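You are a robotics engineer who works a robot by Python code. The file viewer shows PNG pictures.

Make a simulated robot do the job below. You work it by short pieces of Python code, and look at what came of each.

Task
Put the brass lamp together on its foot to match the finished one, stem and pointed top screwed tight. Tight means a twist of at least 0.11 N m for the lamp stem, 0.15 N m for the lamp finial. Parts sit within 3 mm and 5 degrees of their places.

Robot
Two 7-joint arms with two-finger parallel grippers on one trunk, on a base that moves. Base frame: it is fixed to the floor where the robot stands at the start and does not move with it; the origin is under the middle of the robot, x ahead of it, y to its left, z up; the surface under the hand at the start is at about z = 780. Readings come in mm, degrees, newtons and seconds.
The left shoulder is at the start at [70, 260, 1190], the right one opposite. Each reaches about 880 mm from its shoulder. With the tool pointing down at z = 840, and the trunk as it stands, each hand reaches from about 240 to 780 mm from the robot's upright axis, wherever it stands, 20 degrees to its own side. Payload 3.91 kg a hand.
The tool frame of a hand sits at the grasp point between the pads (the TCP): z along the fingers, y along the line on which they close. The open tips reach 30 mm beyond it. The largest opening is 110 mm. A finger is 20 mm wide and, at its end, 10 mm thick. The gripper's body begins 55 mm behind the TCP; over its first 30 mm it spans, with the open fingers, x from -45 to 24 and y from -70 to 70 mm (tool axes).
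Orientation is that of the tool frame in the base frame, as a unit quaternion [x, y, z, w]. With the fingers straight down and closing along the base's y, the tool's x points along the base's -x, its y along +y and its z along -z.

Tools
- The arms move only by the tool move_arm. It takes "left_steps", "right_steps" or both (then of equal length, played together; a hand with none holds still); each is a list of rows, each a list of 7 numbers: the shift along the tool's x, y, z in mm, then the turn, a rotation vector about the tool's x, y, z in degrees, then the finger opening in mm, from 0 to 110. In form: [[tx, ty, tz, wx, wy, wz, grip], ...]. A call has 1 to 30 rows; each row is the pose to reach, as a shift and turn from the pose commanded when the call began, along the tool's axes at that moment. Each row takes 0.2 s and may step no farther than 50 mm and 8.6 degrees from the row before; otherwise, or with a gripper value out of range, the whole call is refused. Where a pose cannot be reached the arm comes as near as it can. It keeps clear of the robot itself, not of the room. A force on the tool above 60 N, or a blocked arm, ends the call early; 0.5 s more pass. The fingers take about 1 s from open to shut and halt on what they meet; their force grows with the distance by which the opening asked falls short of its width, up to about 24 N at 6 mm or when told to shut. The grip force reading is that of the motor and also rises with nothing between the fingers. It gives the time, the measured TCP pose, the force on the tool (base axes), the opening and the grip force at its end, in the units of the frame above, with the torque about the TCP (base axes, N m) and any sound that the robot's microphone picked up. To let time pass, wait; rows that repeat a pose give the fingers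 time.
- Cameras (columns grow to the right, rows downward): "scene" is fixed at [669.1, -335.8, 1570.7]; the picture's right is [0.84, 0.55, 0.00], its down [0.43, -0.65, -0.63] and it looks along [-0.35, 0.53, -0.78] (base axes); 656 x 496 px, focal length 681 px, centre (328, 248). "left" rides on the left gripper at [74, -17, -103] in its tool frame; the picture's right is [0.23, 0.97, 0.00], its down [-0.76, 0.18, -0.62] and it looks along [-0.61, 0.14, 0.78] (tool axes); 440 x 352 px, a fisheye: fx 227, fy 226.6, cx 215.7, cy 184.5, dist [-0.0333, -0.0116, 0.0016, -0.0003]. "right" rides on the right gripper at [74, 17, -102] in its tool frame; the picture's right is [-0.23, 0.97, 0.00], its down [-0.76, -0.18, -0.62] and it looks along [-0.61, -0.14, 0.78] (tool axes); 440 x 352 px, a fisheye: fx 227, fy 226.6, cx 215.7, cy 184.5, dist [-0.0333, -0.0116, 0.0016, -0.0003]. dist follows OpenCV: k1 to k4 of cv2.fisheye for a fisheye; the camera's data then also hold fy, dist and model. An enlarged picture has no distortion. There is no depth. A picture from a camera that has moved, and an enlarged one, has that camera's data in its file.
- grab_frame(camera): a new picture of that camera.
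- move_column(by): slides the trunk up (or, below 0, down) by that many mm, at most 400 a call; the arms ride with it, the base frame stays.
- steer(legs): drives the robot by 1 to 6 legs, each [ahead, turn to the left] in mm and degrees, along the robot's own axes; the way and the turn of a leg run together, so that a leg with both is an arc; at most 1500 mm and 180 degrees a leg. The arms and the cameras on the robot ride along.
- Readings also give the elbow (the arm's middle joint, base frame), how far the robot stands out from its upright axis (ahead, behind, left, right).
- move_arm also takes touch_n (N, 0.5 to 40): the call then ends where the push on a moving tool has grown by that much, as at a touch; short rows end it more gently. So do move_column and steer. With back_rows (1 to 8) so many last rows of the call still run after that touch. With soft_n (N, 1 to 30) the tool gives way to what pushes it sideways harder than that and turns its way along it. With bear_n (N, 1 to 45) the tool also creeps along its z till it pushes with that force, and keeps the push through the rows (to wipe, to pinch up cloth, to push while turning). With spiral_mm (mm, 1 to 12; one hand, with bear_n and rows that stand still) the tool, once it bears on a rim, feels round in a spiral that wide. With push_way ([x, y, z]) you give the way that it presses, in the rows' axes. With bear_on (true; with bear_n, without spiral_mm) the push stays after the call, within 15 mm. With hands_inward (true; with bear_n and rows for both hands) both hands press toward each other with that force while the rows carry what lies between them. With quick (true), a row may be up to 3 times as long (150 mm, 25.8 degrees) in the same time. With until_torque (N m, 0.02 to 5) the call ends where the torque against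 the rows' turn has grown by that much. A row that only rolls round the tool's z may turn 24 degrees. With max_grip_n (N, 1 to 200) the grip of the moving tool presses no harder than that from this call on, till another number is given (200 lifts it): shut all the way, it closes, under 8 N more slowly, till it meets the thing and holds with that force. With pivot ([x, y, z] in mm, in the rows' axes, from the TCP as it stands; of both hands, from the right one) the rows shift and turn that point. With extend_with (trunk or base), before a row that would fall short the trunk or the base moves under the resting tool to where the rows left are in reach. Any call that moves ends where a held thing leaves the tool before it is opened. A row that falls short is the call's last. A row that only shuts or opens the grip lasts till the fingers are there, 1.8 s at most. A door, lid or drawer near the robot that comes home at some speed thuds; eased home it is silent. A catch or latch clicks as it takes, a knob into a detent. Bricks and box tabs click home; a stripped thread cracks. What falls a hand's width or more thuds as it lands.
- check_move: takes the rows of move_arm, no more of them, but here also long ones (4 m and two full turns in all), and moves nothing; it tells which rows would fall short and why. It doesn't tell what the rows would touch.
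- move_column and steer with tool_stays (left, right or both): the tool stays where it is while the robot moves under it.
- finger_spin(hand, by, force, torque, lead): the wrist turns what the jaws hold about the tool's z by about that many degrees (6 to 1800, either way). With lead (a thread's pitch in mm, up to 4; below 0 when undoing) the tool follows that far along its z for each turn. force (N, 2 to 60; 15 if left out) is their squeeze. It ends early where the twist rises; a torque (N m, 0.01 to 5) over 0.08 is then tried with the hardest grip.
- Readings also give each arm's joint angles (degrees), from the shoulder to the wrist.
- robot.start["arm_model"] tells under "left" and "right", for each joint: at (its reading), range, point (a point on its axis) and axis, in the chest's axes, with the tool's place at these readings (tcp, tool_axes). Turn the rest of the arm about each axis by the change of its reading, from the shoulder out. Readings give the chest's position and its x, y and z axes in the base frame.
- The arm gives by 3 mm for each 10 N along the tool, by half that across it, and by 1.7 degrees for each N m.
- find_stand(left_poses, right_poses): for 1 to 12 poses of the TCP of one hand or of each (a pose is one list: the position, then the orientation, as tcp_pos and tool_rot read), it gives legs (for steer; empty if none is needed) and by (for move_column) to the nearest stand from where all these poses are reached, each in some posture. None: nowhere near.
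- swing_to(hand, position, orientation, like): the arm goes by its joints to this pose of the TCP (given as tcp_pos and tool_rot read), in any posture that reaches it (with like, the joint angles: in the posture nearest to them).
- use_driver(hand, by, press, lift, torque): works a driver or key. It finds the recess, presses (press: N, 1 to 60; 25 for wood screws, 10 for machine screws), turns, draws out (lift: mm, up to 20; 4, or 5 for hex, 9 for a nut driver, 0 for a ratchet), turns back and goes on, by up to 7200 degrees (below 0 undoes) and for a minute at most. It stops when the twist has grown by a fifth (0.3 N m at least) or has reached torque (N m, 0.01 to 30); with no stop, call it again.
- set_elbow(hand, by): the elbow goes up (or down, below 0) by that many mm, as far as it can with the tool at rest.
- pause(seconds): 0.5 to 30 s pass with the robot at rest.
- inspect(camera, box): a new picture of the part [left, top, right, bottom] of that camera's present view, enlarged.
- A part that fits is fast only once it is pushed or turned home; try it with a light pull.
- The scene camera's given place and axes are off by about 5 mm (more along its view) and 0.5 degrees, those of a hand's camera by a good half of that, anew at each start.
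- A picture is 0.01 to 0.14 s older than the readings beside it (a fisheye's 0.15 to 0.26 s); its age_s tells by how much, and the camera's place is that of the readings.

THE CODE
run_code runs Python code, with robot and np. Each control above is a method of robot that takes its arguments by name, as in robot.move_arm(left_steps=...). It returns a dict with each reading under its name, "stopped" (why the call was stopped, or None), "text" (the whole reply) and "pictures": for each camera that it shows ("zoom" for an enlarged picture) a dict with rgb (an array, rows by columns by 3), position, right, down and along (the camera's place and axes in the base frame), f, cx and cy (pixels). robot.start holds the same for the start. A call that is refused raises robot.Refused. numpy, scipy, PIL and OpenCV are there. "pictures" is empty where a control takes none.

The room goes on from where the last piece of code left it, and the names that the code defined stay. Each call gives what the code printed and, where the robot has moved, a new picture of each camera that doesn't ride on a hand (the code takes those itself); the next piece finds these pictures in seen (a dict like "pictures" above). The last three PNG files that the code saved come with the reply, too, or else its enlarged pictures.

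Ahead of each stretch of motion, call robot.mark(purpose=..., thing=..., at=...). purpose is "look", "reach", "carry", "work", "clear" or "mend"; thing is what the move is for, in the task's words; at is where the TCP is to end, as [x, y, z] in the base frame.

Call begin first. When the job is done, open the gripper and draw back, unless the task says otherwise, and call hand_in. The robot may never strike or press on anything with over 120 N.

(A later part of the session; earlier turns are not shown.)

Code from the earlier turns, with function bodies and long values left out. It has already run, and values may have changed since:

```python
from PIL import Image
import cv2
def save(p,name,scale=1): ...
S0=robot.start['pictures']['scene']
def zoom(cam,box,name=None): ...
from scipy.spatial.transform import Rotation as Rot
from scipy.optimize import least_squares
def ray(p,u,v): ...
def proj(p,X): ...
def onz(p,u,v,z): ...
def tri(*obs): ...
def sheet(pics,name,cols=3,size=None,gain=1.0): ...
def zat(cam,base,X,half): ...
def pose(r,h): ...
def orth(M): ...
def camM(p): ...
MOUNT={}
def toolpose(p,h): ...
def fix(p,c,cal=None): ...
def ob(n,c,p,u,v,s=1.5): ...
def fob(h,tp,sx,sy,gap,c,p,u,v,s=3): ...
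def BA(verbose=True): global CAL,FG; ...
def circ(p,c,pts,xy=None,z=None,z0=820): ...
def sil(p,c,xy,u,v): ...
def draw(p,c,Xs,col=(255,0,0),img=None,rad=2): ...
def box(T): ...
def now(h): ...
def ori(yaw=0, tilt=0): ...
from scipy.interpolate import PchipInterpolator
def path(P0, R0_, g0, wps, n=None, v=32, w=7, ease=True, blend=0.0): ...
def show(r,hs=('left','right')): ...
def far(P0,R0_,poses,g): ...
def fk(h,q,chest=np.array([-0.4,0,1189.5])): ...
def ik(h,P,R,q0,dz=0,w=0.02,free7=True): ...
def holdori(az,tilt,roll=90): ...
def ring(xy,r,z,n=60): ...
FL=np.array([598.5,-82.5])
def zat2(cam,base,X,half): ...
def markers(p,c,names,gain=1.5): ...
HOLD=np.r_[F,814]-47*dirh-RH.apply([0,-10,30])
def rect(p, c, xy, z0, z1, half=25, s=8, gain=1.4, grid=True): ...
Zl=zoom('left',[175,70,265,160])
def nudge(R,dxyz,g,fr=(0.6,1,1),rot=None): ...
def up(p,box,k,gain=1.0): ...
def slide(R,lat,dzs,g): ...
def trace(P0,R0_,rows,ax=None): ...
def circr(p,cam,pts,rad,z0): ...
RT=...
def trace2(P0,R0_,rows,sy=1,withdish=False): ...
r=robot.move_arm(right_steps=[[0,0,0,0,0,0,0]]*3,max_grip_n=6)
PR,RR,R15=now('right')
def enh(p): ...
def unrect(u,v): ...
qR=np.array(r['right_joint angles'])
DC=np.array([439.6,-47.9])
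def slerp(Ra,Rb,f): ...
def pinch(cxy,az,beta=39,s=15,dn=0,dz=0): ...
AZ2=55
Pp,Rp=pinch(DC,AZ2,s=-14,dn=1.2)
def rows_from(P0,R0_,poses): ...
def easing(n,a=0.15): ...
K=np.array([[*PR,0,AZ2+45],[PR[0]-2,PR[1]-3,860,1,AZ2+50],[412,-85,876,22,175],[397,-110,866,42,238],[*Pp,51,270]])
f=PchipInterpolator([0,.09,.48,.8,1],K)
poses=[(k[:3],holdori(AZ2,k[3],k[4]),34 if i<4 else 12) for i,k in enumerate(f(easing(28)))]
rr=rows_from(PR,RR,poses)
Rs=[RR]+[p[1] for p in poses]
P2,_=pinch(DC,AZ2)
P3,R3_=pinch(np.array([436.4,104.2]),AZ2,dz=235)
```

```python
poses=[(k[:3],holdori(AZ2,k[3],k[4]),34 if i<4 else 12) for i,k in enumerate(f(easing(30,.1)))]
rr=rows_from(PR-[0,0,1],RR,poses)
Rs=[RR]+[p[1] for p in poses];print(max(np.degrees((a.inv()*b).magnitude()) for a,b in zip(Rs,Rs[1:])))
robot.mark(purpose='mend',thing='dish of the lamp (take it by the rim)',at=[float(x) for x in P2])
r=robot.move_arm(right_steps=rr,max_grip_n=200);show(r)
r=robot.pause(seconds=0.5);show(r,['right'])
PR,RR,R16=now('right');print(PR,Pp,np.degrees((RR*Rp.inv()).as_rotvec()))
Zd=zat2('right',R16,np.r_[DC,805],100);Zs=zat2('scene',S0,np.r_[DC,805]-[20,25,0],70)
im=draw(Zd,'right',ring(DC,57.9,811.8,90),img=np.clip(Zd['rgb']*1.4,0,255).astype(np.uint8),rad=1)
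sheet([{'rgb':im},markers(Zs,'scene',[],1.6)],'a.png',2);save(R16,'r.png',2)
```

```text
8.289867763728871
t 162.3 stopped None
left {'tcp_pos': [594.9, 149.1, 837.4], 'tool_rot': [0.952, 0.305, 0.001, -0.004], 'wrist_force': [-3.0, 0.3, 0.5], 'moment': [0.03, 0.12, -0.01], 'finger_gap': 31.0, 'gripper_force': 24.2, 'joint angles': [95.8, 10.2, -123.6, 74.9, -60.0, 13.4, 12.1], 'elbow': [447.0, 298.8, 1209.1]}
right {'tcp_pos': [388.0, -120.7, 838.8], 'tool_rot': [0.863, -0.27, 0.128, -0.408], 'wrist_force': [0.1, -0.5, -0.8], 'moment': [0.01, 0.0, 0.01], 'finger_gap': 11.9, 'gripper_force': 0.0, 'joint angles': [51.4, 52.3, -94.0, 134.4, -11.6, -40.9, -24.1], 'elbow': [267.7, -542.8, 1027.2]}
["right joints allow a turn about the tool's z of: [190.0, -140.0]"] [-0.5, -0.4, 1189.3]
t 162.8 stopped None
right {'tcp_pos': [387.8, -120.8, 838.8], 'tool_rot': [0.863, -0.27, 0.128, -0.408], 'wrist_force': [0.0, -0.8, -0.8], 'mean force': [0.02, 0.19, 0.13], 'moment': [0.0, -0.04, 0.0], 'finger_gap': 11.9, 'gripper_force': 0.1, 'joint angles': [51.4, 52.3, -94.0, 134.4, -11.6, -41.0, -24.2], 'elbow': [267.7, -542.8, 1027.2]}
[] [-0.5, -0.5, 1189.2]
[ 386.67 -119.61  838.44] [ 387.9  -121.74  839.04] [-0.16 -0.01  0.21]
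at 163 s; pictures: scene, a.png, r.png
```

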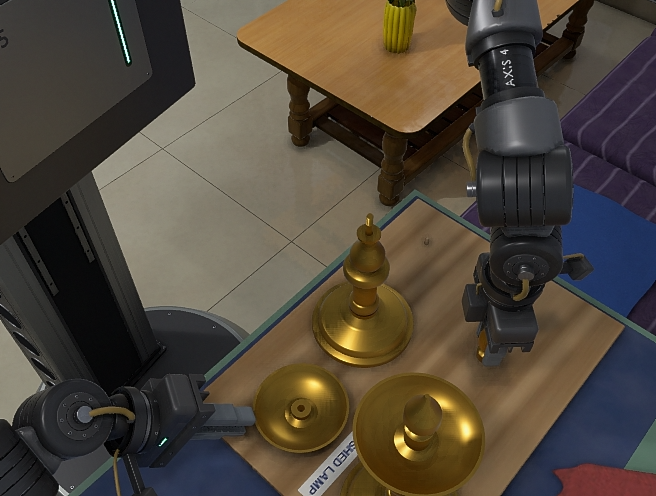

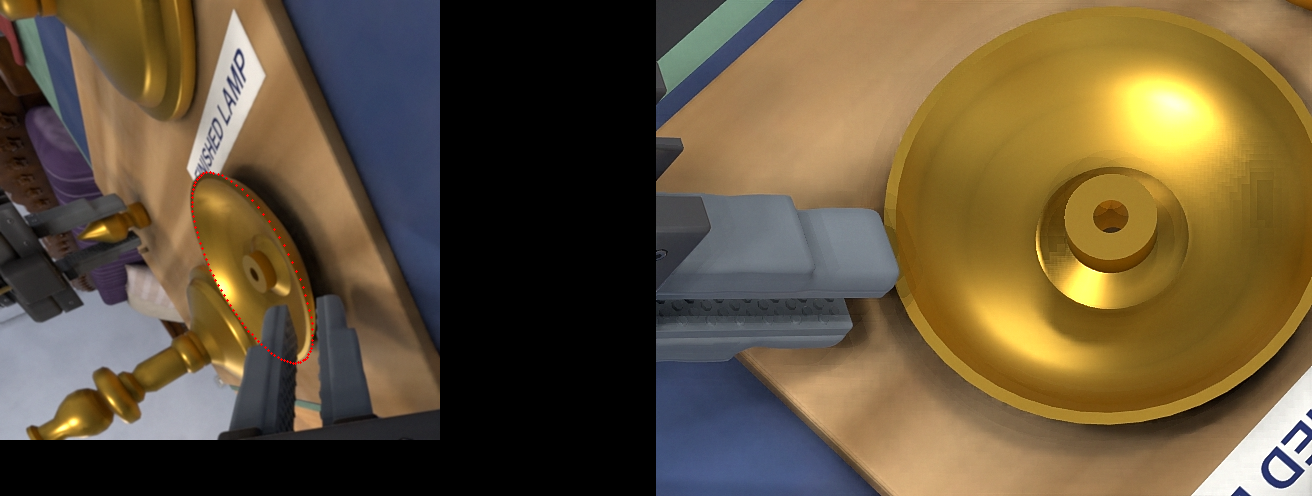

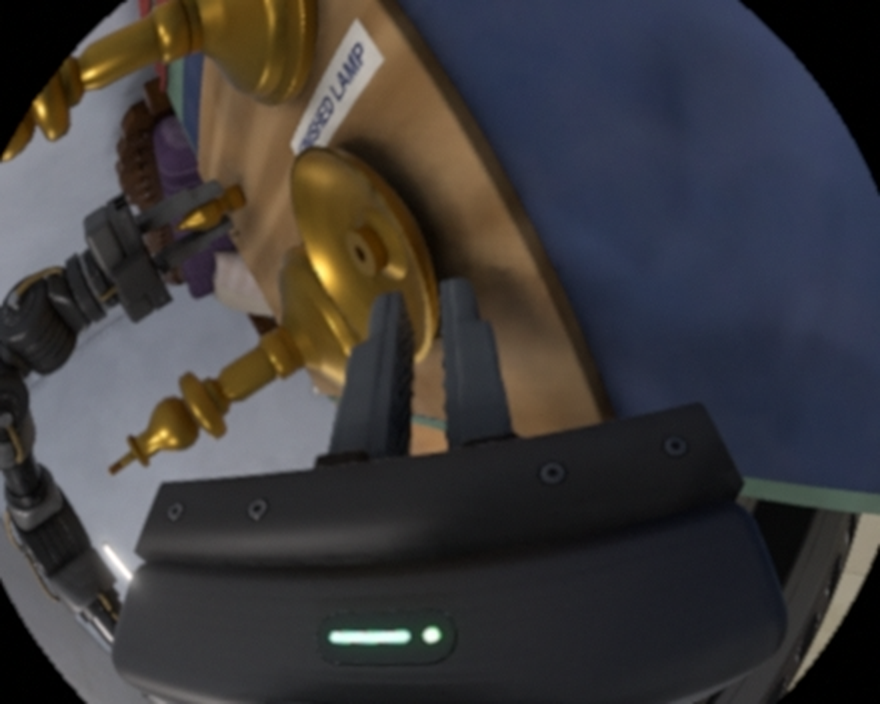

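```python
Zd=zoom('right',[120,65,250,195])
def rectmap(p,c,xy,z1,half,s):
    q=fix(p,c);o=q['position'];d=np.array(xy)-o[:2];d/=np.linalg.norm(d);e=np.array([d[1],-d[0]])
    return lambda u,v: tuple(proj(q,np.r_[np.array(xy)+e*((u+.5)/s-half),z1-(v+.5)/s])[0])
V=rect(Zd,'right',DC,725,850,75,8,gain=1.5,grid=False);save(V,'a.png')
um=rectmap(Zd,'right',DC,850,75,8)
print(circ(Zs,'scene',[(1110.5-656,216),(1110.5-656+.01,216.01),(1110.5-656,216.02)],z=805.75)[0], onz(fix(Zs,'scene'),1110.5-656,216,805.75))
```

```text
right right of view = [ 0.98 -0.2 ] centre px 600 top z 850
[440.91 -47.96 805.75   0.  ] [440.91 -47.96 805.75]
at 163 s; pictures: a.png
```

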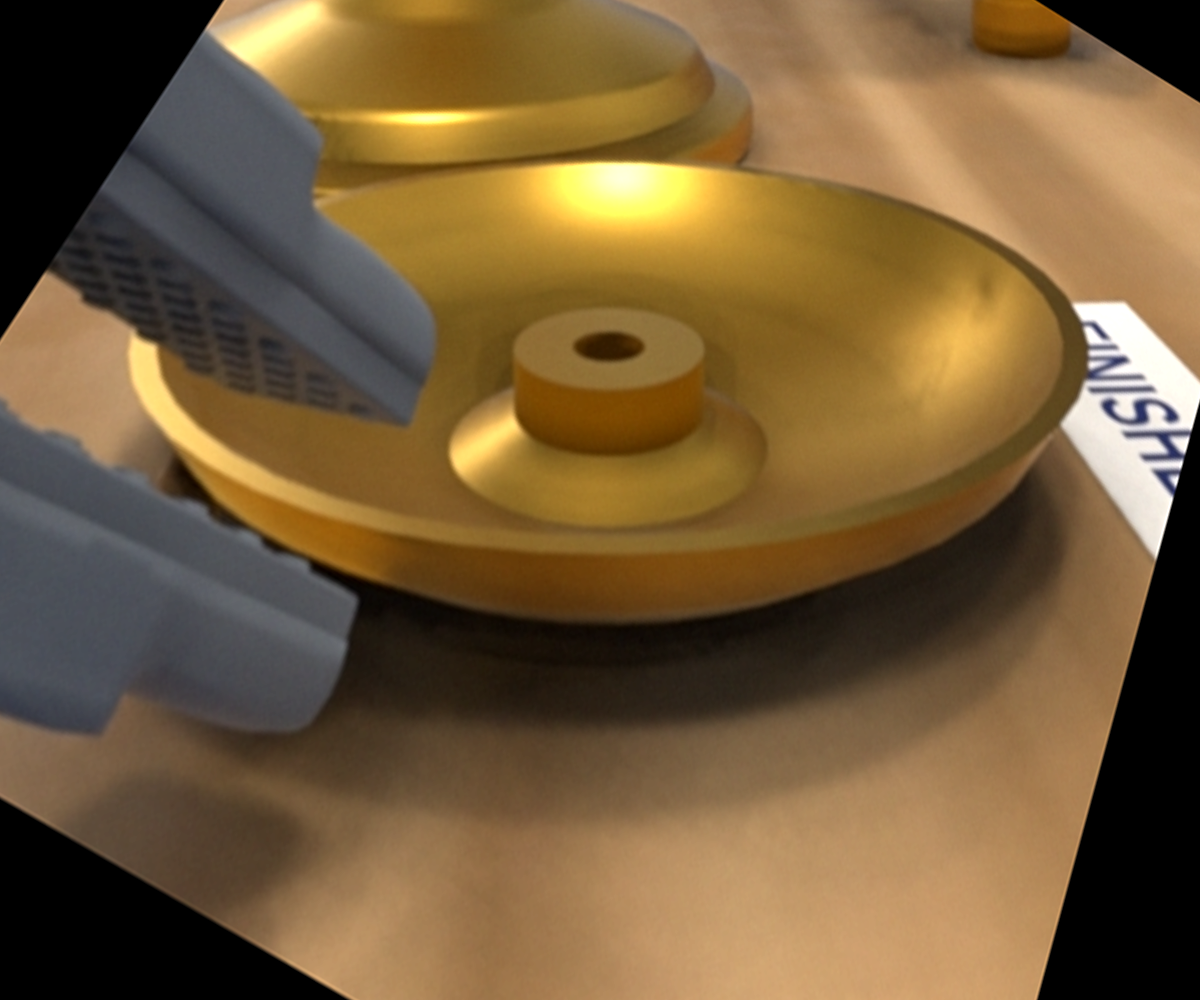

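```python
pts=[um(*p) for p in [(128,355),(1089,350),(608,553),(620,160),(250,488),(960,494),(900,199),(370,184)]]
c,e=circr(Zd,'right',pts,57.9,811.8);print(c,e)
ch,e=circ(Zd,'right',[um(*p) for p in [(513,352),(705,352),(609,308),(609,389)]],c[:2]);print(ch,e)
q=fix(Zd,'right');im=np.full((640,1040,3),255,np.uint8);S=16
for x in range(0,66,5): cv2.line(im,(x*S,0),(x*S,640),(210,210,210),1);cv2.putText(im,str(x),(x*S+2,630),0,.45,(0,0,0))
for z in range(780,821,5): cv2.line(im,(0,(820-z)*S),(1040,(820-z)*S),(210,210,210),1);cv2.putText(im,str(z),(2,(820-z)*S-2),0,.45,(0,0,0))
for u,v in [(1089,350),(1075,405),(1050,445),(1015,490),(975,522),(900,560),(800,597),(700,618),(620,622),(500,613),(400,588),(300,555),(220,503),(170,440)]:
    o,d=ray(q,*um(u,v));Pq=o+d*np.linspace(60,320,500)[:,None]
    cv2.polylines(im,[np.c_[np.hypot(*(Pq[:,:2]-c[:2]).T)*S,(820-(Pq[:,2]-c[2]+811.8))*S].astype(np.int32)],False,(200,0,0) if u>610 else (0,0,200),1,cv2.LINE_AA)
Image.fromarray(im).save('a.png')
```

```text
[440.81 -47.49 812.31  57.9 ] 0.34
[440.81 -47.49 806.41  12.05] 0.09
at 163 s; pictures: a.png
```

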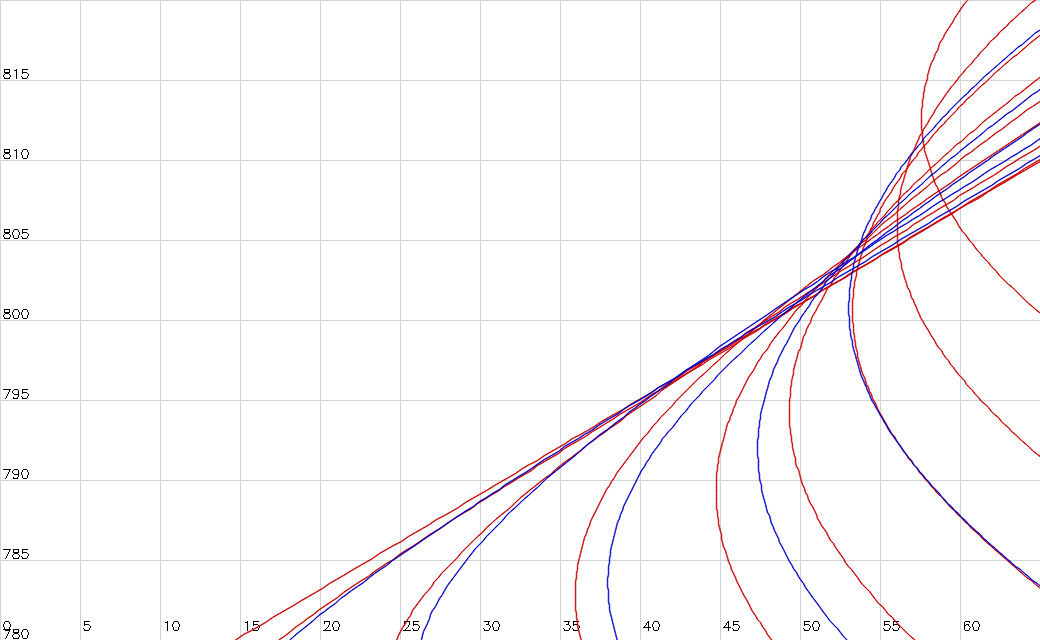

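```python
DC=c[:2].copy()
Pa,_=pinch(DC,AZ2,s=-6,dn=1.0,dz=.5);Pb,_=pinch(DC,AZ2,s=15,dn=1.0,dz=.5)
poses=[(PR+(Pa-PR)*k,RR,12) for k in (.5,1)]+[(Pa+(Pb-Pa)*k,RR,12) for k in (.22,.44,.66,.86,1,1)]
r=robot.move_arm(right_steps=rows_from(PR,RR,poses),touch_n=4);show(r,['right'])
PR,RR,R17=now('right');print(PR,Pb)
Zd=zoom('right',[140,80,280,220]);save(rect(Zd,'right',DC,735,860,80,7,gain=1.5,grid=False),'a.png')
```

```text
t 164.6 stopped None
right {'tcp_pos': [403.8, -101.7, 820.2], 'tool_rot': [0.863, -0.27, 0.128, -0.408], 'wrist_force': [-0.1, -0.6, -0.1], 'moment': [0.02, -0.01, 0.02], 'finger_gap': 11.8, 'gripper_force': 0.0, 'joint angles': [50.8, 48.3, -93.5, 129.6, -11.4, -40.1, -24.6], 'elbow': [280.6, -522.3, 1012.7]}
["right joints allow a turn about the tool's z of: [190.0, -140.0]"] [-0.5, -0.4, 1189.2]
[ 403.55 -102.56  822.97] [ 401.96 -102.97  821.14]
right right of view = [ 0.99 -0.14] centre px 560 top z 860
at 165 s; pictures: scene, a.png
```

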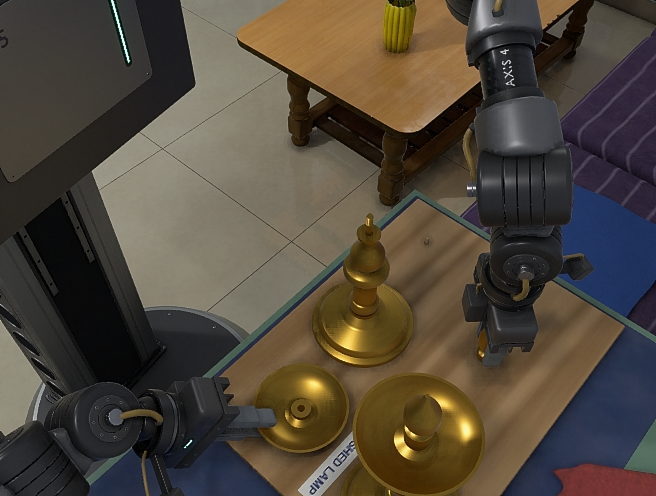

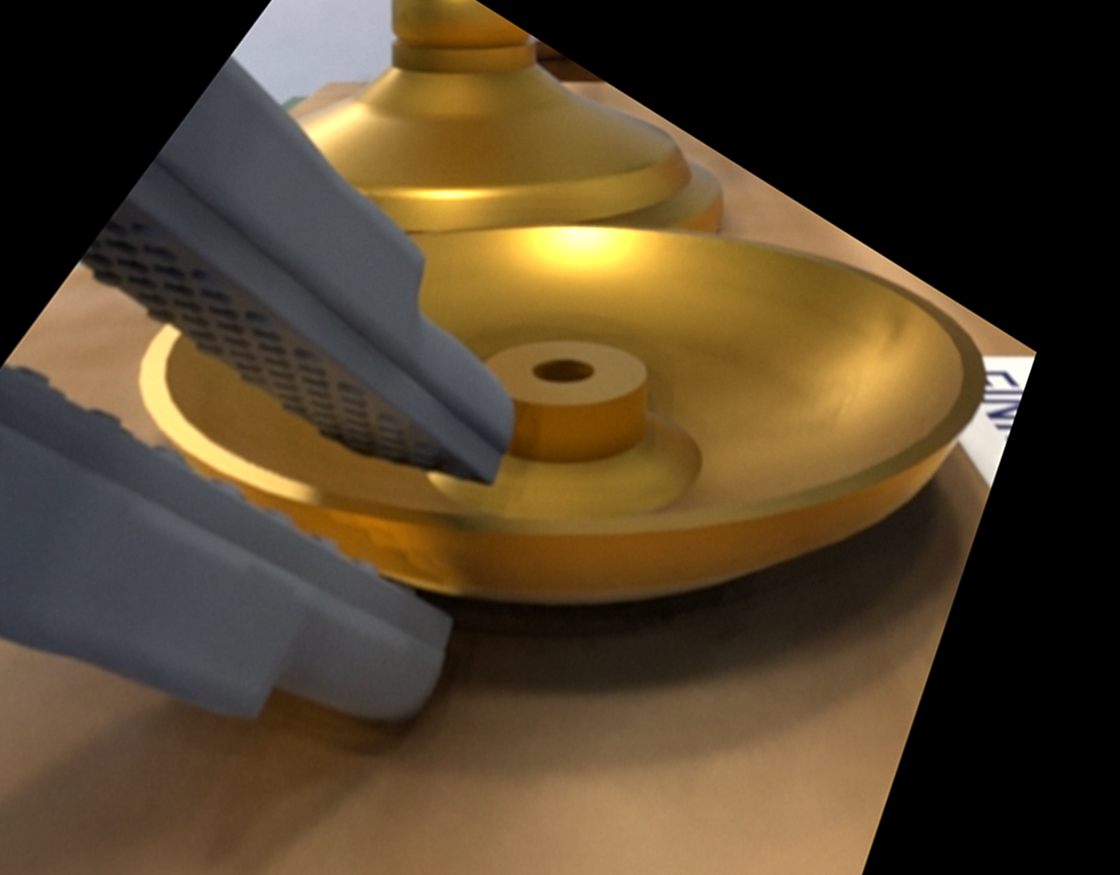

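```python
r=robot.move_arm(right_steps=[[0,0.5,0,0,0,0,0]]*3);show(r,['right'])
PR,RR,R18=now('right');print(PR)
Zd0=zoom('right',[140,80,280,220]);V0=rect(Zd0,'right',DC,745,850,80,5,gain=1.5,grid=False)
if r['right_finger_gap']>2.5:
    robot.mark(purpose='carry',thing='dish of the lamp',at=[float(x) for x in pinch(np.array([436.4,104.2]),AZ2,dz=191)[0]])
    r=robot.move_arm(right_steps=nudge(RR,[0,0,25],0,(.15,.5,.85,1,1)));show(r,['right'])
    PR,RR,R18=now('right');print(PR)
    Zd=zoom('right',[140,80,280,220]);sheet([V0,rect(Zd,'right',DC,770,875,80,5,gain=1.5,grid=False)],'a.png',2)
else: save(V0,'a.png')
```

```text
t 165.8 stopped None
right {'tcp_pos': [404.2, -103.3, 821.3], 'tool_rot': [0.864, -0.27, 0.127, -0.406], 'wrist_force': [-1.0, -0.4, -0.1], 'mean force': [-0.47, -0.25, -0.09], 'moment': [-0.15, 0.1, 0.02], 'finger_gap': 5.8, 'gripper_force': 24.3, 'joint angles': [50.9, 48.2, -93.6, 129.6, -11.8, -40.3, -24.3], 'elbow': [280.6, -522.3, 1012.7]}
["right joints allow a turn about the tool's z of: [190.0, -140.0]"] [-0.4, -0.5, 1189.2]
[ 404.08 -102.73  820.79]
right right of view = [ 0.99 -0.13] centre px 400 top z 850
t 167.2 stopped None
right {'tcp_pos': [401.3, -105.2, 846.4], 'tool_rot': [0.863, -0.27, 0.128, -0.408], 'wrist_force': [-0.3, 1.1, -3.8], 'moment': [-0.17, 0.08, 0.0], 'finger_gap': 6.2, 'gripper_force': 24.0, 'joint angles': [54.4, 49.1, -93.2, 133.2, -15.9, -41.9, -18.9], 'elbow': [289.7, -525.0, 1031.1]}
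["right joints allow a turn about the tool's z of: [190.0, -150.0]"] [-0.3, -0.5, 1189.2]
[ 401.9  -105.35  846.55]
right right of view = [ 0.99 -0.14] centre px 400 top z 875
at 167 s; pictures: scene, a.png
```

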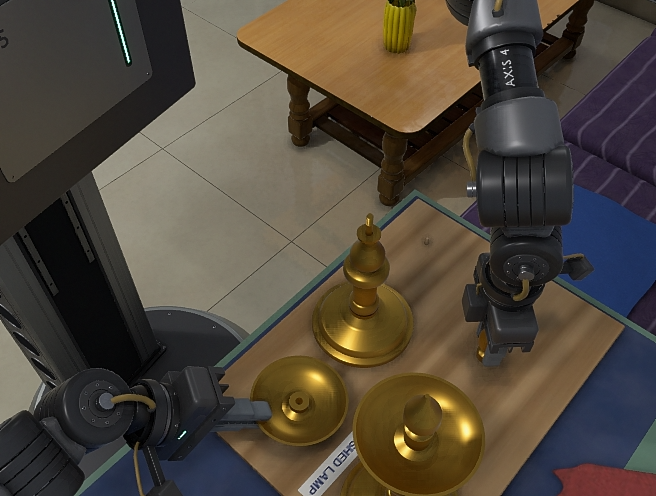

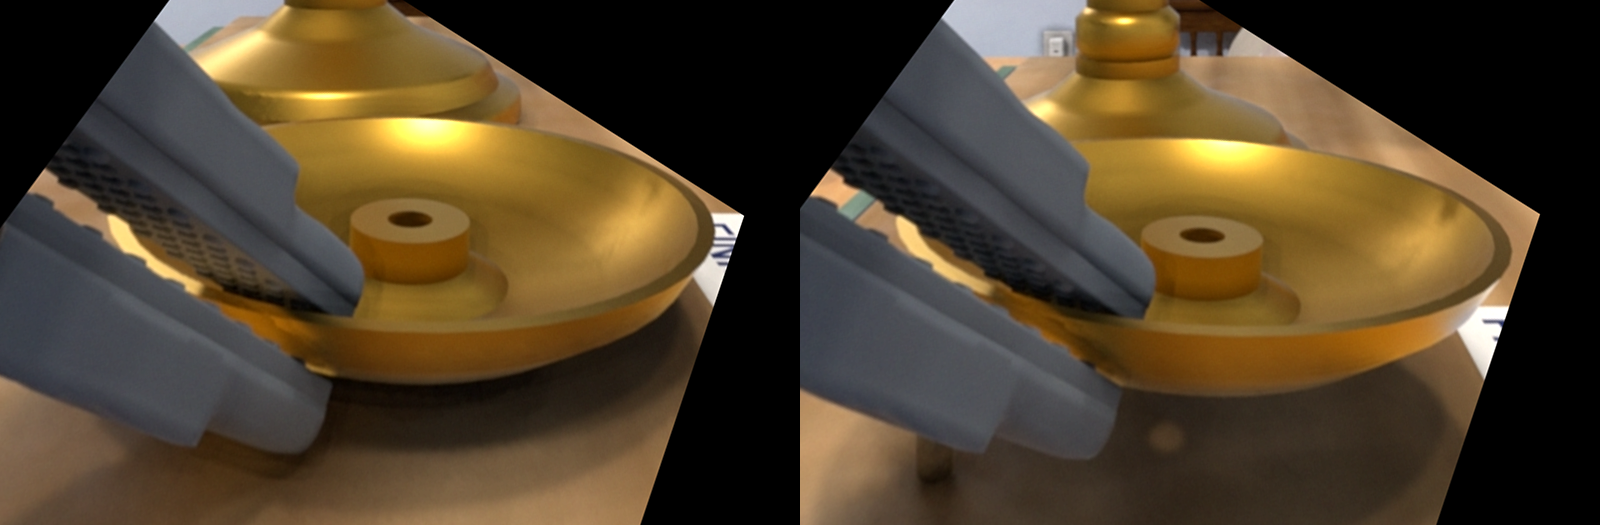

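```python
Zd=zoom('right',[160,85,275,200]);V=rect(Zd,'right',DC,785,865,70,9,gain=1.5,grid=False);um=rectmap(Zd,'right',DC,865,70,9)
save(V,'a.png');Zs=zat2('scene',S0,np.r_[DC,830],66);save(markers(Zs,'scene',[],1.5),'b.png',2)
```

```text
right right of view = [ 0.99 -0.14] centre px 630 top z 865
at 167 s; pictures: a.png, b.png
```

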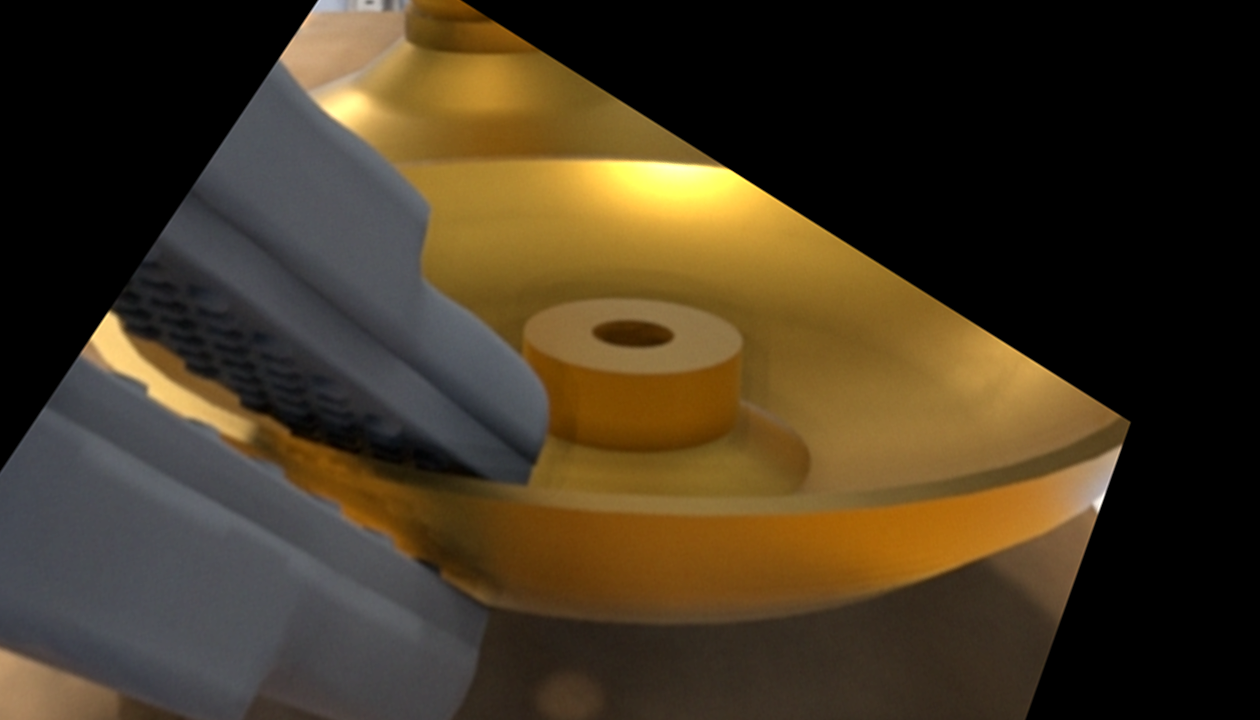

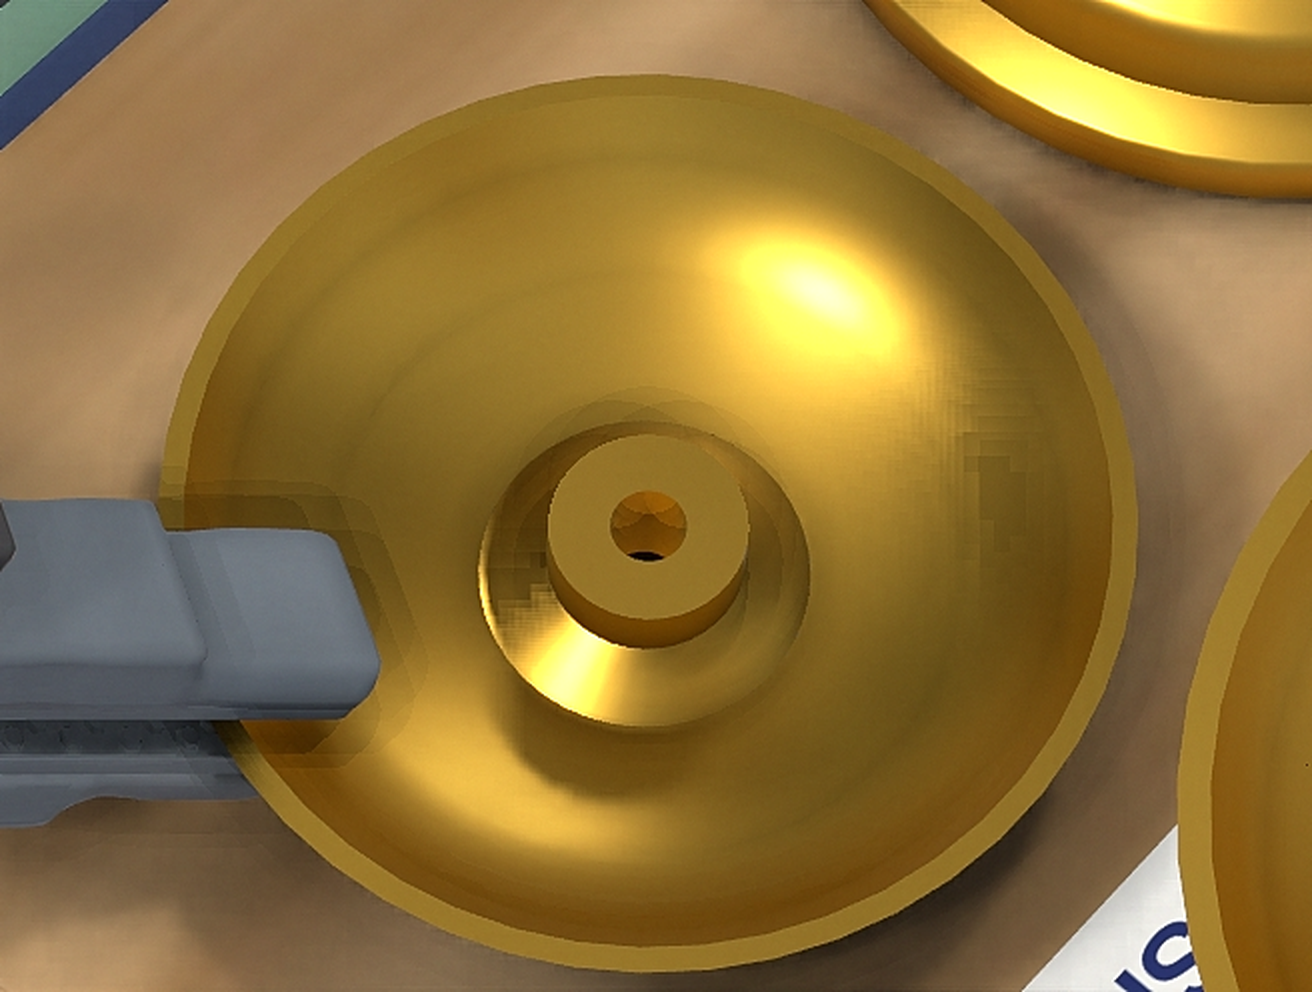

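```python
def fitpose(groups,C0,prior=None):
    # groups: (pic,cam,radius,h,pts); returns centre, normal
    def res(x):
        C=x[:3];n=np.array([x[3],x[4],1.]);n/=np.linalg.norm(n);out=[]
        for p,cam,rad,h,pts in groups:
            q=fix(p,cam);a=np.cross(n,[0,1,0]);a/=np.linalg.norm(a);b=np.cross(n,a)
            th=np.linspace(0,2*np.pi,721);X=C+n*h+rad*(np.outer(np.cos(th),a)+np.outer(np.sin(th),b))
            uv=proj(q,X);sc=np.linalg.norm(C-q['position'])/q['f']
            for pt in pts:
                i=np.argmin(((uv[:-1]-pt)**2).sum(1));t=uv[i+1]-uv[i];t/=np.linalg.norm(t);dd=np.array(pt)-uv[i]
                out.append((dd[0]*t[1]-dd[1]*t[0])*sc)
        return np.array(out)
    s=least_squares(res,np.r_[C0,0,0],diff_step=None,x_scale=[1,1,1,.01,.01]);n=np.array([s.x[3],s.x[4],1.]);n/=np.linalg.norm(n)
    return s.x[:3],n,np.abs(s.fun).max()
gR=[(Zd,'right',57.9,0,[um(*p) for p in [(420,160),(550,157),(700,164),(530,508),(720,517),(900,504),(1050,472),(1115,445),(150,388),(100,350)]]),(Zd,'right',12.05,-5.95,[um(*p) for p in [(523,333),(742,342),(630,298),(640,374)]]),(Zd,'right',4.56,-5.95,[um(*p) for p in [(592,333),(674,335),(633,320),(633,348)]])]
h2=lambda L:[((u-.5)/2,(v-.5)/2) for u,v in L]
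gS=[(Zs,'scene',57.9,0,h2([(645,74),(1138,520),(655,972),(160,495),(320,190),(985,195),(1000,836),(310,842)])),(Zs,'scene',12.05,-5.95,h2([(548,525),(749,527),(648,434),(648,619)]))]
for g in (gR,gS,gR+gS):
    C,n,e=fitpose(g,np.r_[DC,833]);print(C,np.degrees(n[:2]),round(e,2))
C,n,e=fitpose(gR,np.r_[DC,833])
Ct=RR.inv().apply(C-PR);nt=RR.inv().apply(n);print(Ct,nt)
```

```text
[441.49 -47.14 833.74] [3.1  2.14] 0.42
[440.76 -49.25 833.29] [3.05 2.22] 0.25
[441.2  -49.75 834.8 ] [3.17 2.53] 0.59
[ -0.8  -34.6   62.62] [ 0.02 -0.81 -0.58]
at 167 s; pictures: none, as the robot has not moved
```

```python
PL,RL,L16=now('left')
def fakecam(P,R,h,base):
    t,M=MOUNT[h];q={k:v for k,v in base.items() if k!='rgb'};q['position']=P+R.apply(t);A=R.as_matrix()@M;q['right'],q['down'],q['along']=A.T;return q
ims=[]
for P,yaw in (([590,140,1000],262),([590,140,1000],275),([575,125,1030],265)):
    q=fakecam(np.array(P,float),ori(yaw),'left',L16);q['rgb']=np.clip(L16['rgb']*1.3,0,255).astype(np.uint8)
    ims.append({'rgb':draw(q,'left',np.r_[ring(RT,58,1043,30),[[RT[0],RT[1],z] for z in range(900,1011,10)]],rad=1)})
sheet(ims,'a.png',3)
axis=np.cross(n,[0,0,1]);Rlev=Rot.from_rotvec(axis/np.linalg.norm(axis)*np.arccos(n[2]))*RR
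def tcp_for(Cd,R): return np.array(Cd,float)-R.apply(Ct)
tR=tcp_for([RT[0],RT[1],1043],Rlev)
rr=path(PR,RR,0,[(tcp_for([440,-42,925],Rlev),Rlev,0),(tcp_for([438,-12,1022],Rlev),Rlev,0),(tcp_for([437,45,1047],Rlev),Rlev,0),(tR,Rlev,0)],v=24)
print(len(rr),tR,robot.check_move(right_steps=rr)['text'])
```

```text
18 [ 396.24   45.6  1051.47] right hand would fall short: row 7, 8, 9, 10, 11, 12, 13, 14, 15, 16 (row 7: joint 4 at its end (1 is at the shoulder); short by 19.0 mm and 0.0 degrees; another posture of the arm reaches the last pose; with extend_with the robot looks for a place from which the rows are in reach)
at 167 s; pictures: scene, a.png
```

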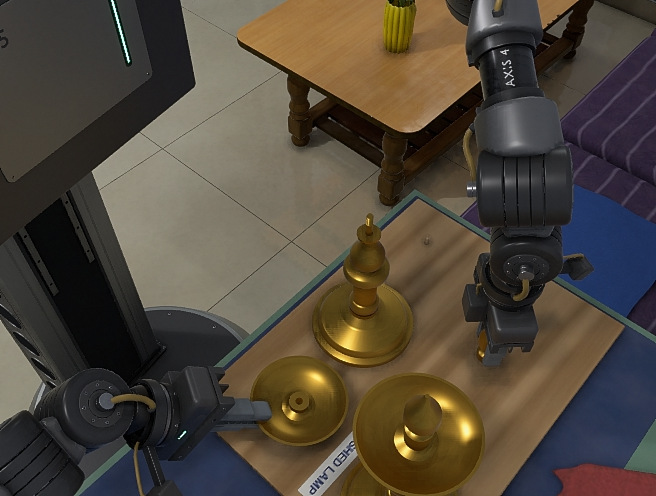

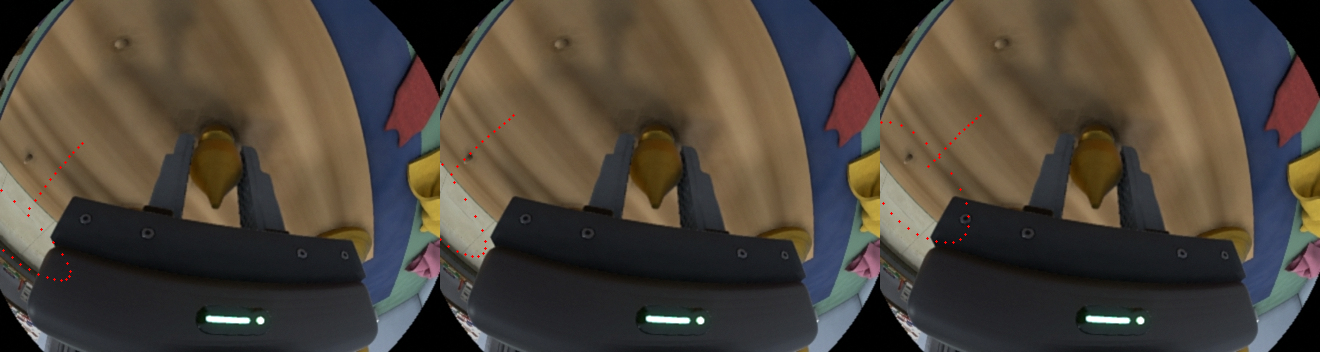

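```python
def Rz(a): return Rot.from_euler('z',a,degrees=True)
for daz,bx,dend in ((8,10,5),(12,12,5),(15,10,5),(15,15,8),(20,10,10)):
    Ra,Rb,Rc,Rd=[Rz(k)*Rlev for k in (daz*.8,daz,(daz+dend)/2,dend)]
    tR=tcp_for([RT[0],RT[1],1043],Rd)
    rr=path(PR,RR,0,[(tcp_for([441+bx*.7,-38,925],Ra),Ra,0),(tcp_for([440+bx,-10,1022],Rb),Rb,0),(tcp_for([438+bx*.6,45,1047],Rc),Rc,0),(tR,Rd,0)],v=24)
    t=robot.check_move(right_steps=rr)['text'];print(daz,bx,dend,len(rr),t[:140])
    if t.startswith('every'): break
for row in rr:
    P=PR+RR.apply(row[:3]);R=RR*Rot.from_rotvec(np.radians(row[3:6]));Cd=P+R.apply(Ct)
    print(Cd.round(0),np.hypot(*(Cd[:2]-RT[:2])).round(0),np.hypot(*(Cd[:2]-FL)).round(0),np.degrees(R.apply(nt)[:2]).round(1))
RW=ori(258);waitL=np.array([592,150,990.])
ll=path(PL,RL,0,[(PL+[0,0,30],RL,0),(waitL,RW,0)],n=len(rr))
print(robot.check_move(left_steps=ll,right_steps=rr)['text']);trace2(PL,RL,ll[::3],-1)
```

```text
8 10 5 18 every row is in reach
[442. -47. 837.] 151.0 161.0 [2.9 2. ]
[443. -47. 847.] 151.0 160.0 [2.5 1.7]
[444. -46. 863.] 150.0 159.0 [1.7 1.2]
[445. -44. 884.] 148.0 158.0 [0.8 0.6]
[447. -41. 906.] 145.0 157.0 [0.2 0.1]
[448. -38. 928.] 142.0 157.0 [-0.  0.]
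[449. -34. 950.] 139.0 157.0 [-0.  0.]
[449. -30. 973.] 134.0 159.0 [-0.  0.]
[448. -24. 995.] 129.0 161.0 [-0.  0.]
[ 449.  -16. 1014.] 121.0 164.0 [-0.  0.]
[ 451.   -3. 1028.] 109.0 168.0 [ 0. -0.]
[ 449.   16. 1038.] 89.0 179.0 [ 0. -0.]
[ 445.   37. 1045.] 67.0 195.0 [-0. -0.]
[ 442.   57. 1049.] 48.0 210.0 [ 0. -0.]
[ 440.   77. 1048.] 28.0 225.0 [0. 0.]
[ 438.   92. 1046.] 12.0 237.0 [0. 0.]
[ 437.  101. 1044.] 3.0 245.0 [ 0. -0.]
[ 436.  104. 1043.] 0.0 247.0 [ 0. -0.]
every row is in reach
[595. 150. 841.] lamp 83.0 finished 110.0 low 811.0
[595. 150. 872.] lamp 85.0 finished 107.0 low 842.0
[595. 150. 909.] lamp 94.0 finished 109.0 low 879.0
[594. 150. 942.] lamp 102.0 finished 114.0 low 912.0
[593. 150. 970.] lamp 102.0 finished 127.0 low 940.0
[592. 150. 987.] lamp 97.0 finished 133.0 low 957.0
at 167 s; pictures: scene
```

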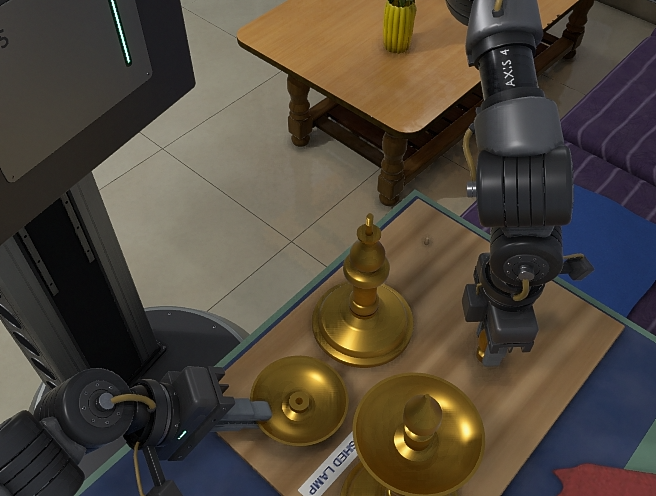

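```python
robot.mark(purpose='carry',thing='dish of the lamp (left hand: lamp finial)',at=[float(x) for x in tR-[0,0,41]])
r=robot.move_arm(left_steps=ll+[ll[-1]]*2,right_steps=rr+[rr[-1]]*2);show(r)
def dishviews():
    global PL,RL,PR,RR,Zd,Zs,Zl,Lc,Rc_
    PL,RL,Lc=now('left');PR,RR,Rc_=now('right');Cd=PR+RR.apply(Ct);print(PR,Cd,np.degrees(RR.apply(nt)[:2]))
    Zd=zoom('right',[140,50,330,240]);Zs=zat2('scene',S0,Cd-[0,0,25],85);Zl=zat2('left',Lc,[436,104,1000],45)
    sheet([rect(Zd,'right',RT[:2],945,1085,70,6,gain=1.5),rect(Zs,'scene',RT[:2],945,1125,70,6,gain=1.3)],'a.png',2)
    save(rect(Zl,'left',RT[:2],945,1085,70,6,gain=1.6),'b.png')
dishviews()
```

```text
t 172.1 stopped None
left {'tcp_pos': [591.6, 149.1, 989.5], 'tool_rot': [0.779, 0.627, 0.001, 0.0], 'wrist_force': [-0.7, -0.1, -2.6], 'mean force': [-0.1, 0.09, -2.11], 'moment': [0.0, 0.0, -0.01], 'finger_gap': 31.0, 'gripper_force': 24.4, 'joint angles': [109.6, 13.4, -114.9, 81.4, -72.9, 21.5, 54.8], 'elbow': [429.0, 319.9, 1303.2]}
right {'tcp_pos': [403.1, 42.4, 1048.7], 'tool_rot': [0.859, -0.226, 0.13, -0.441], 'wrist_force': [0.2, 0.4, -2.8], 'mean force': [0.07, 0.01, -3.3], 'moment': [-0.16, 0.13, 0.02], 'finger_gap': 6.2, 'gripper_force': 24.2, 'joint angles': [103.0, 15.7, -96.9, 139.4, -50.1, -42.6, 52.9], 'elbow': [434.2, -332.9, 1270.8]}
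["left joints allow a turn about the tool's z of: [240.0, -120.0]", "right joints allow a turn about the tool's z of: [120.0, -220.0]"] [0.5, -0.7, 1190.2]
[ 402.21   42.98 1049.31] [ 437.39  104.75 1041.21] [-0.14 -0.26]
right right of view = [ 1.   -0.08] centre px 420 top z 1085
scene right of view = [0.88 0.47] centre px 420 top z 1125
left right of view = [-0.62  0.78] centre px 420 top z 1085
at 172 s; pictures: scene, a.png, b.png
```

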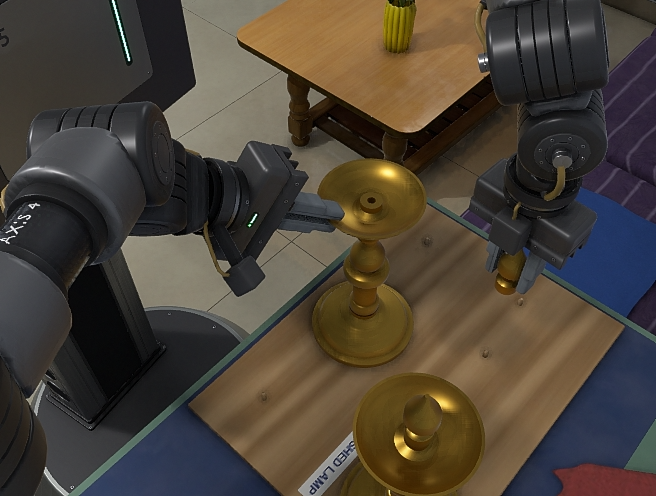

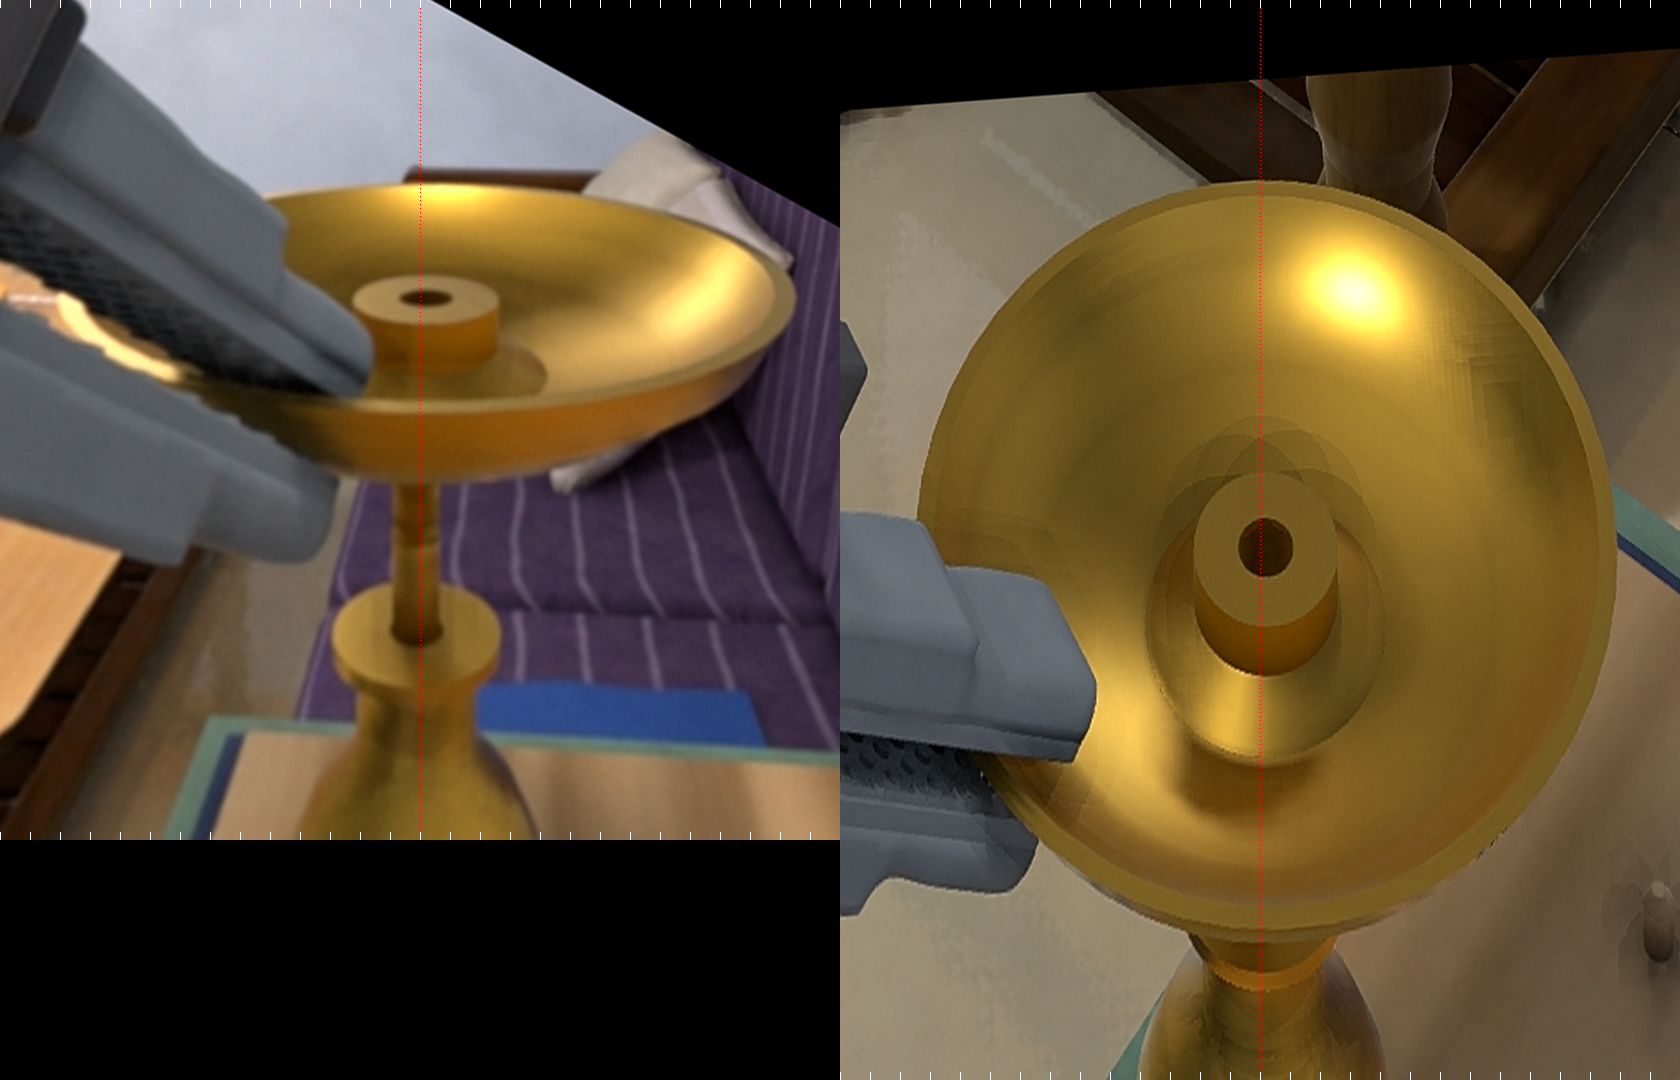

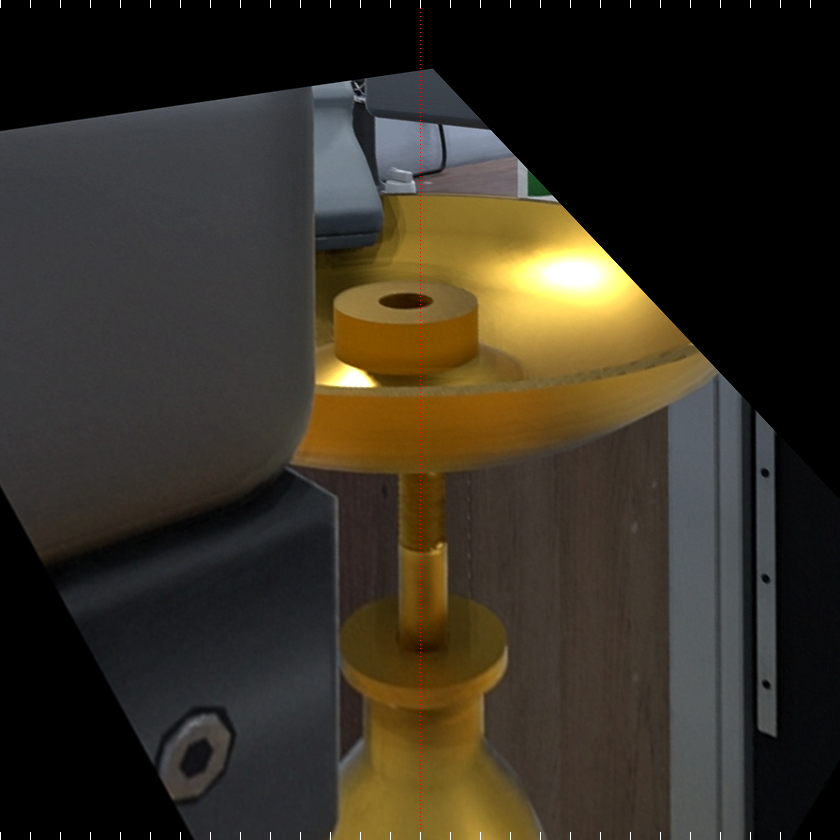

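```python
r=robot.move_arm(right_steps=nudge(RR,[-1.6,1.9,-4.5],0,(0.6,1,1,1)));show(r,['right'])
def dishviews2(z0=965,z1=1050):
    global PL,RL,PR,RR
    PL,RL,Lc=now('left');PR,RR,Rc_=now('right');Cd=PR+RR.apply(Ct);print(PR,Cd,np.degrees(RR.apply(nt)[:2]))
    Zd=zat2('right',Rc_,[436,104,(z0+z1)/2],60);Zs=zat2('scene',S0,Cd-[0,0,35],55);Zl=zat2('left',Lc,[436,104,1000],45)
    sheet([rect(Zd,'right',RT[:2],z0,z1,22,10,gain=1.5),rect(Zs,'scene',RT[:2],z0-15,z1,22,10,gain=1.4),rect(Zl,'left',RT[:2],z0,z1,22,10,gain=1.7)],'a.png',3)
dishviews2()
```

```text
t 173.0 stopped None
right {'tcp_pos': [402.8, 46.8, 1045.2], 'tool_rot': [0.859, -0.227, 0.13, -0.441], 'wrist_force': [-0.4, 0.3, -3.6], 'mean force': [-0.06, 0.39, -3.93], 'moment': [-0.2, 0.12, -0.02], 'finger_gap': 6.2, 'gripper_force': 24.4, 'joint angles': [102.4, 15.0, -97.2, 139.3, -50.1, -43.4, 53.0], 'elbow': [435.4, -330.5, 1267.0]}
["right joints allow a turn about the tool's z of: [120.0, -220.0]"] [0.7, -0.9, 1190.2]
[ 401.38   45.04 1045.27] [ 436.54  106.83 1037.24] [-0.14 -0.33]
right right of view = [ 1.   -0.08] centre px 220 top z 1050
scene right of view = [0.88 0.47] centre px 220 top z 1050
left right of view = [-0.62  0.79] centre px 220 top z 1050
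at 173 s; pictures: scene, a.png
```

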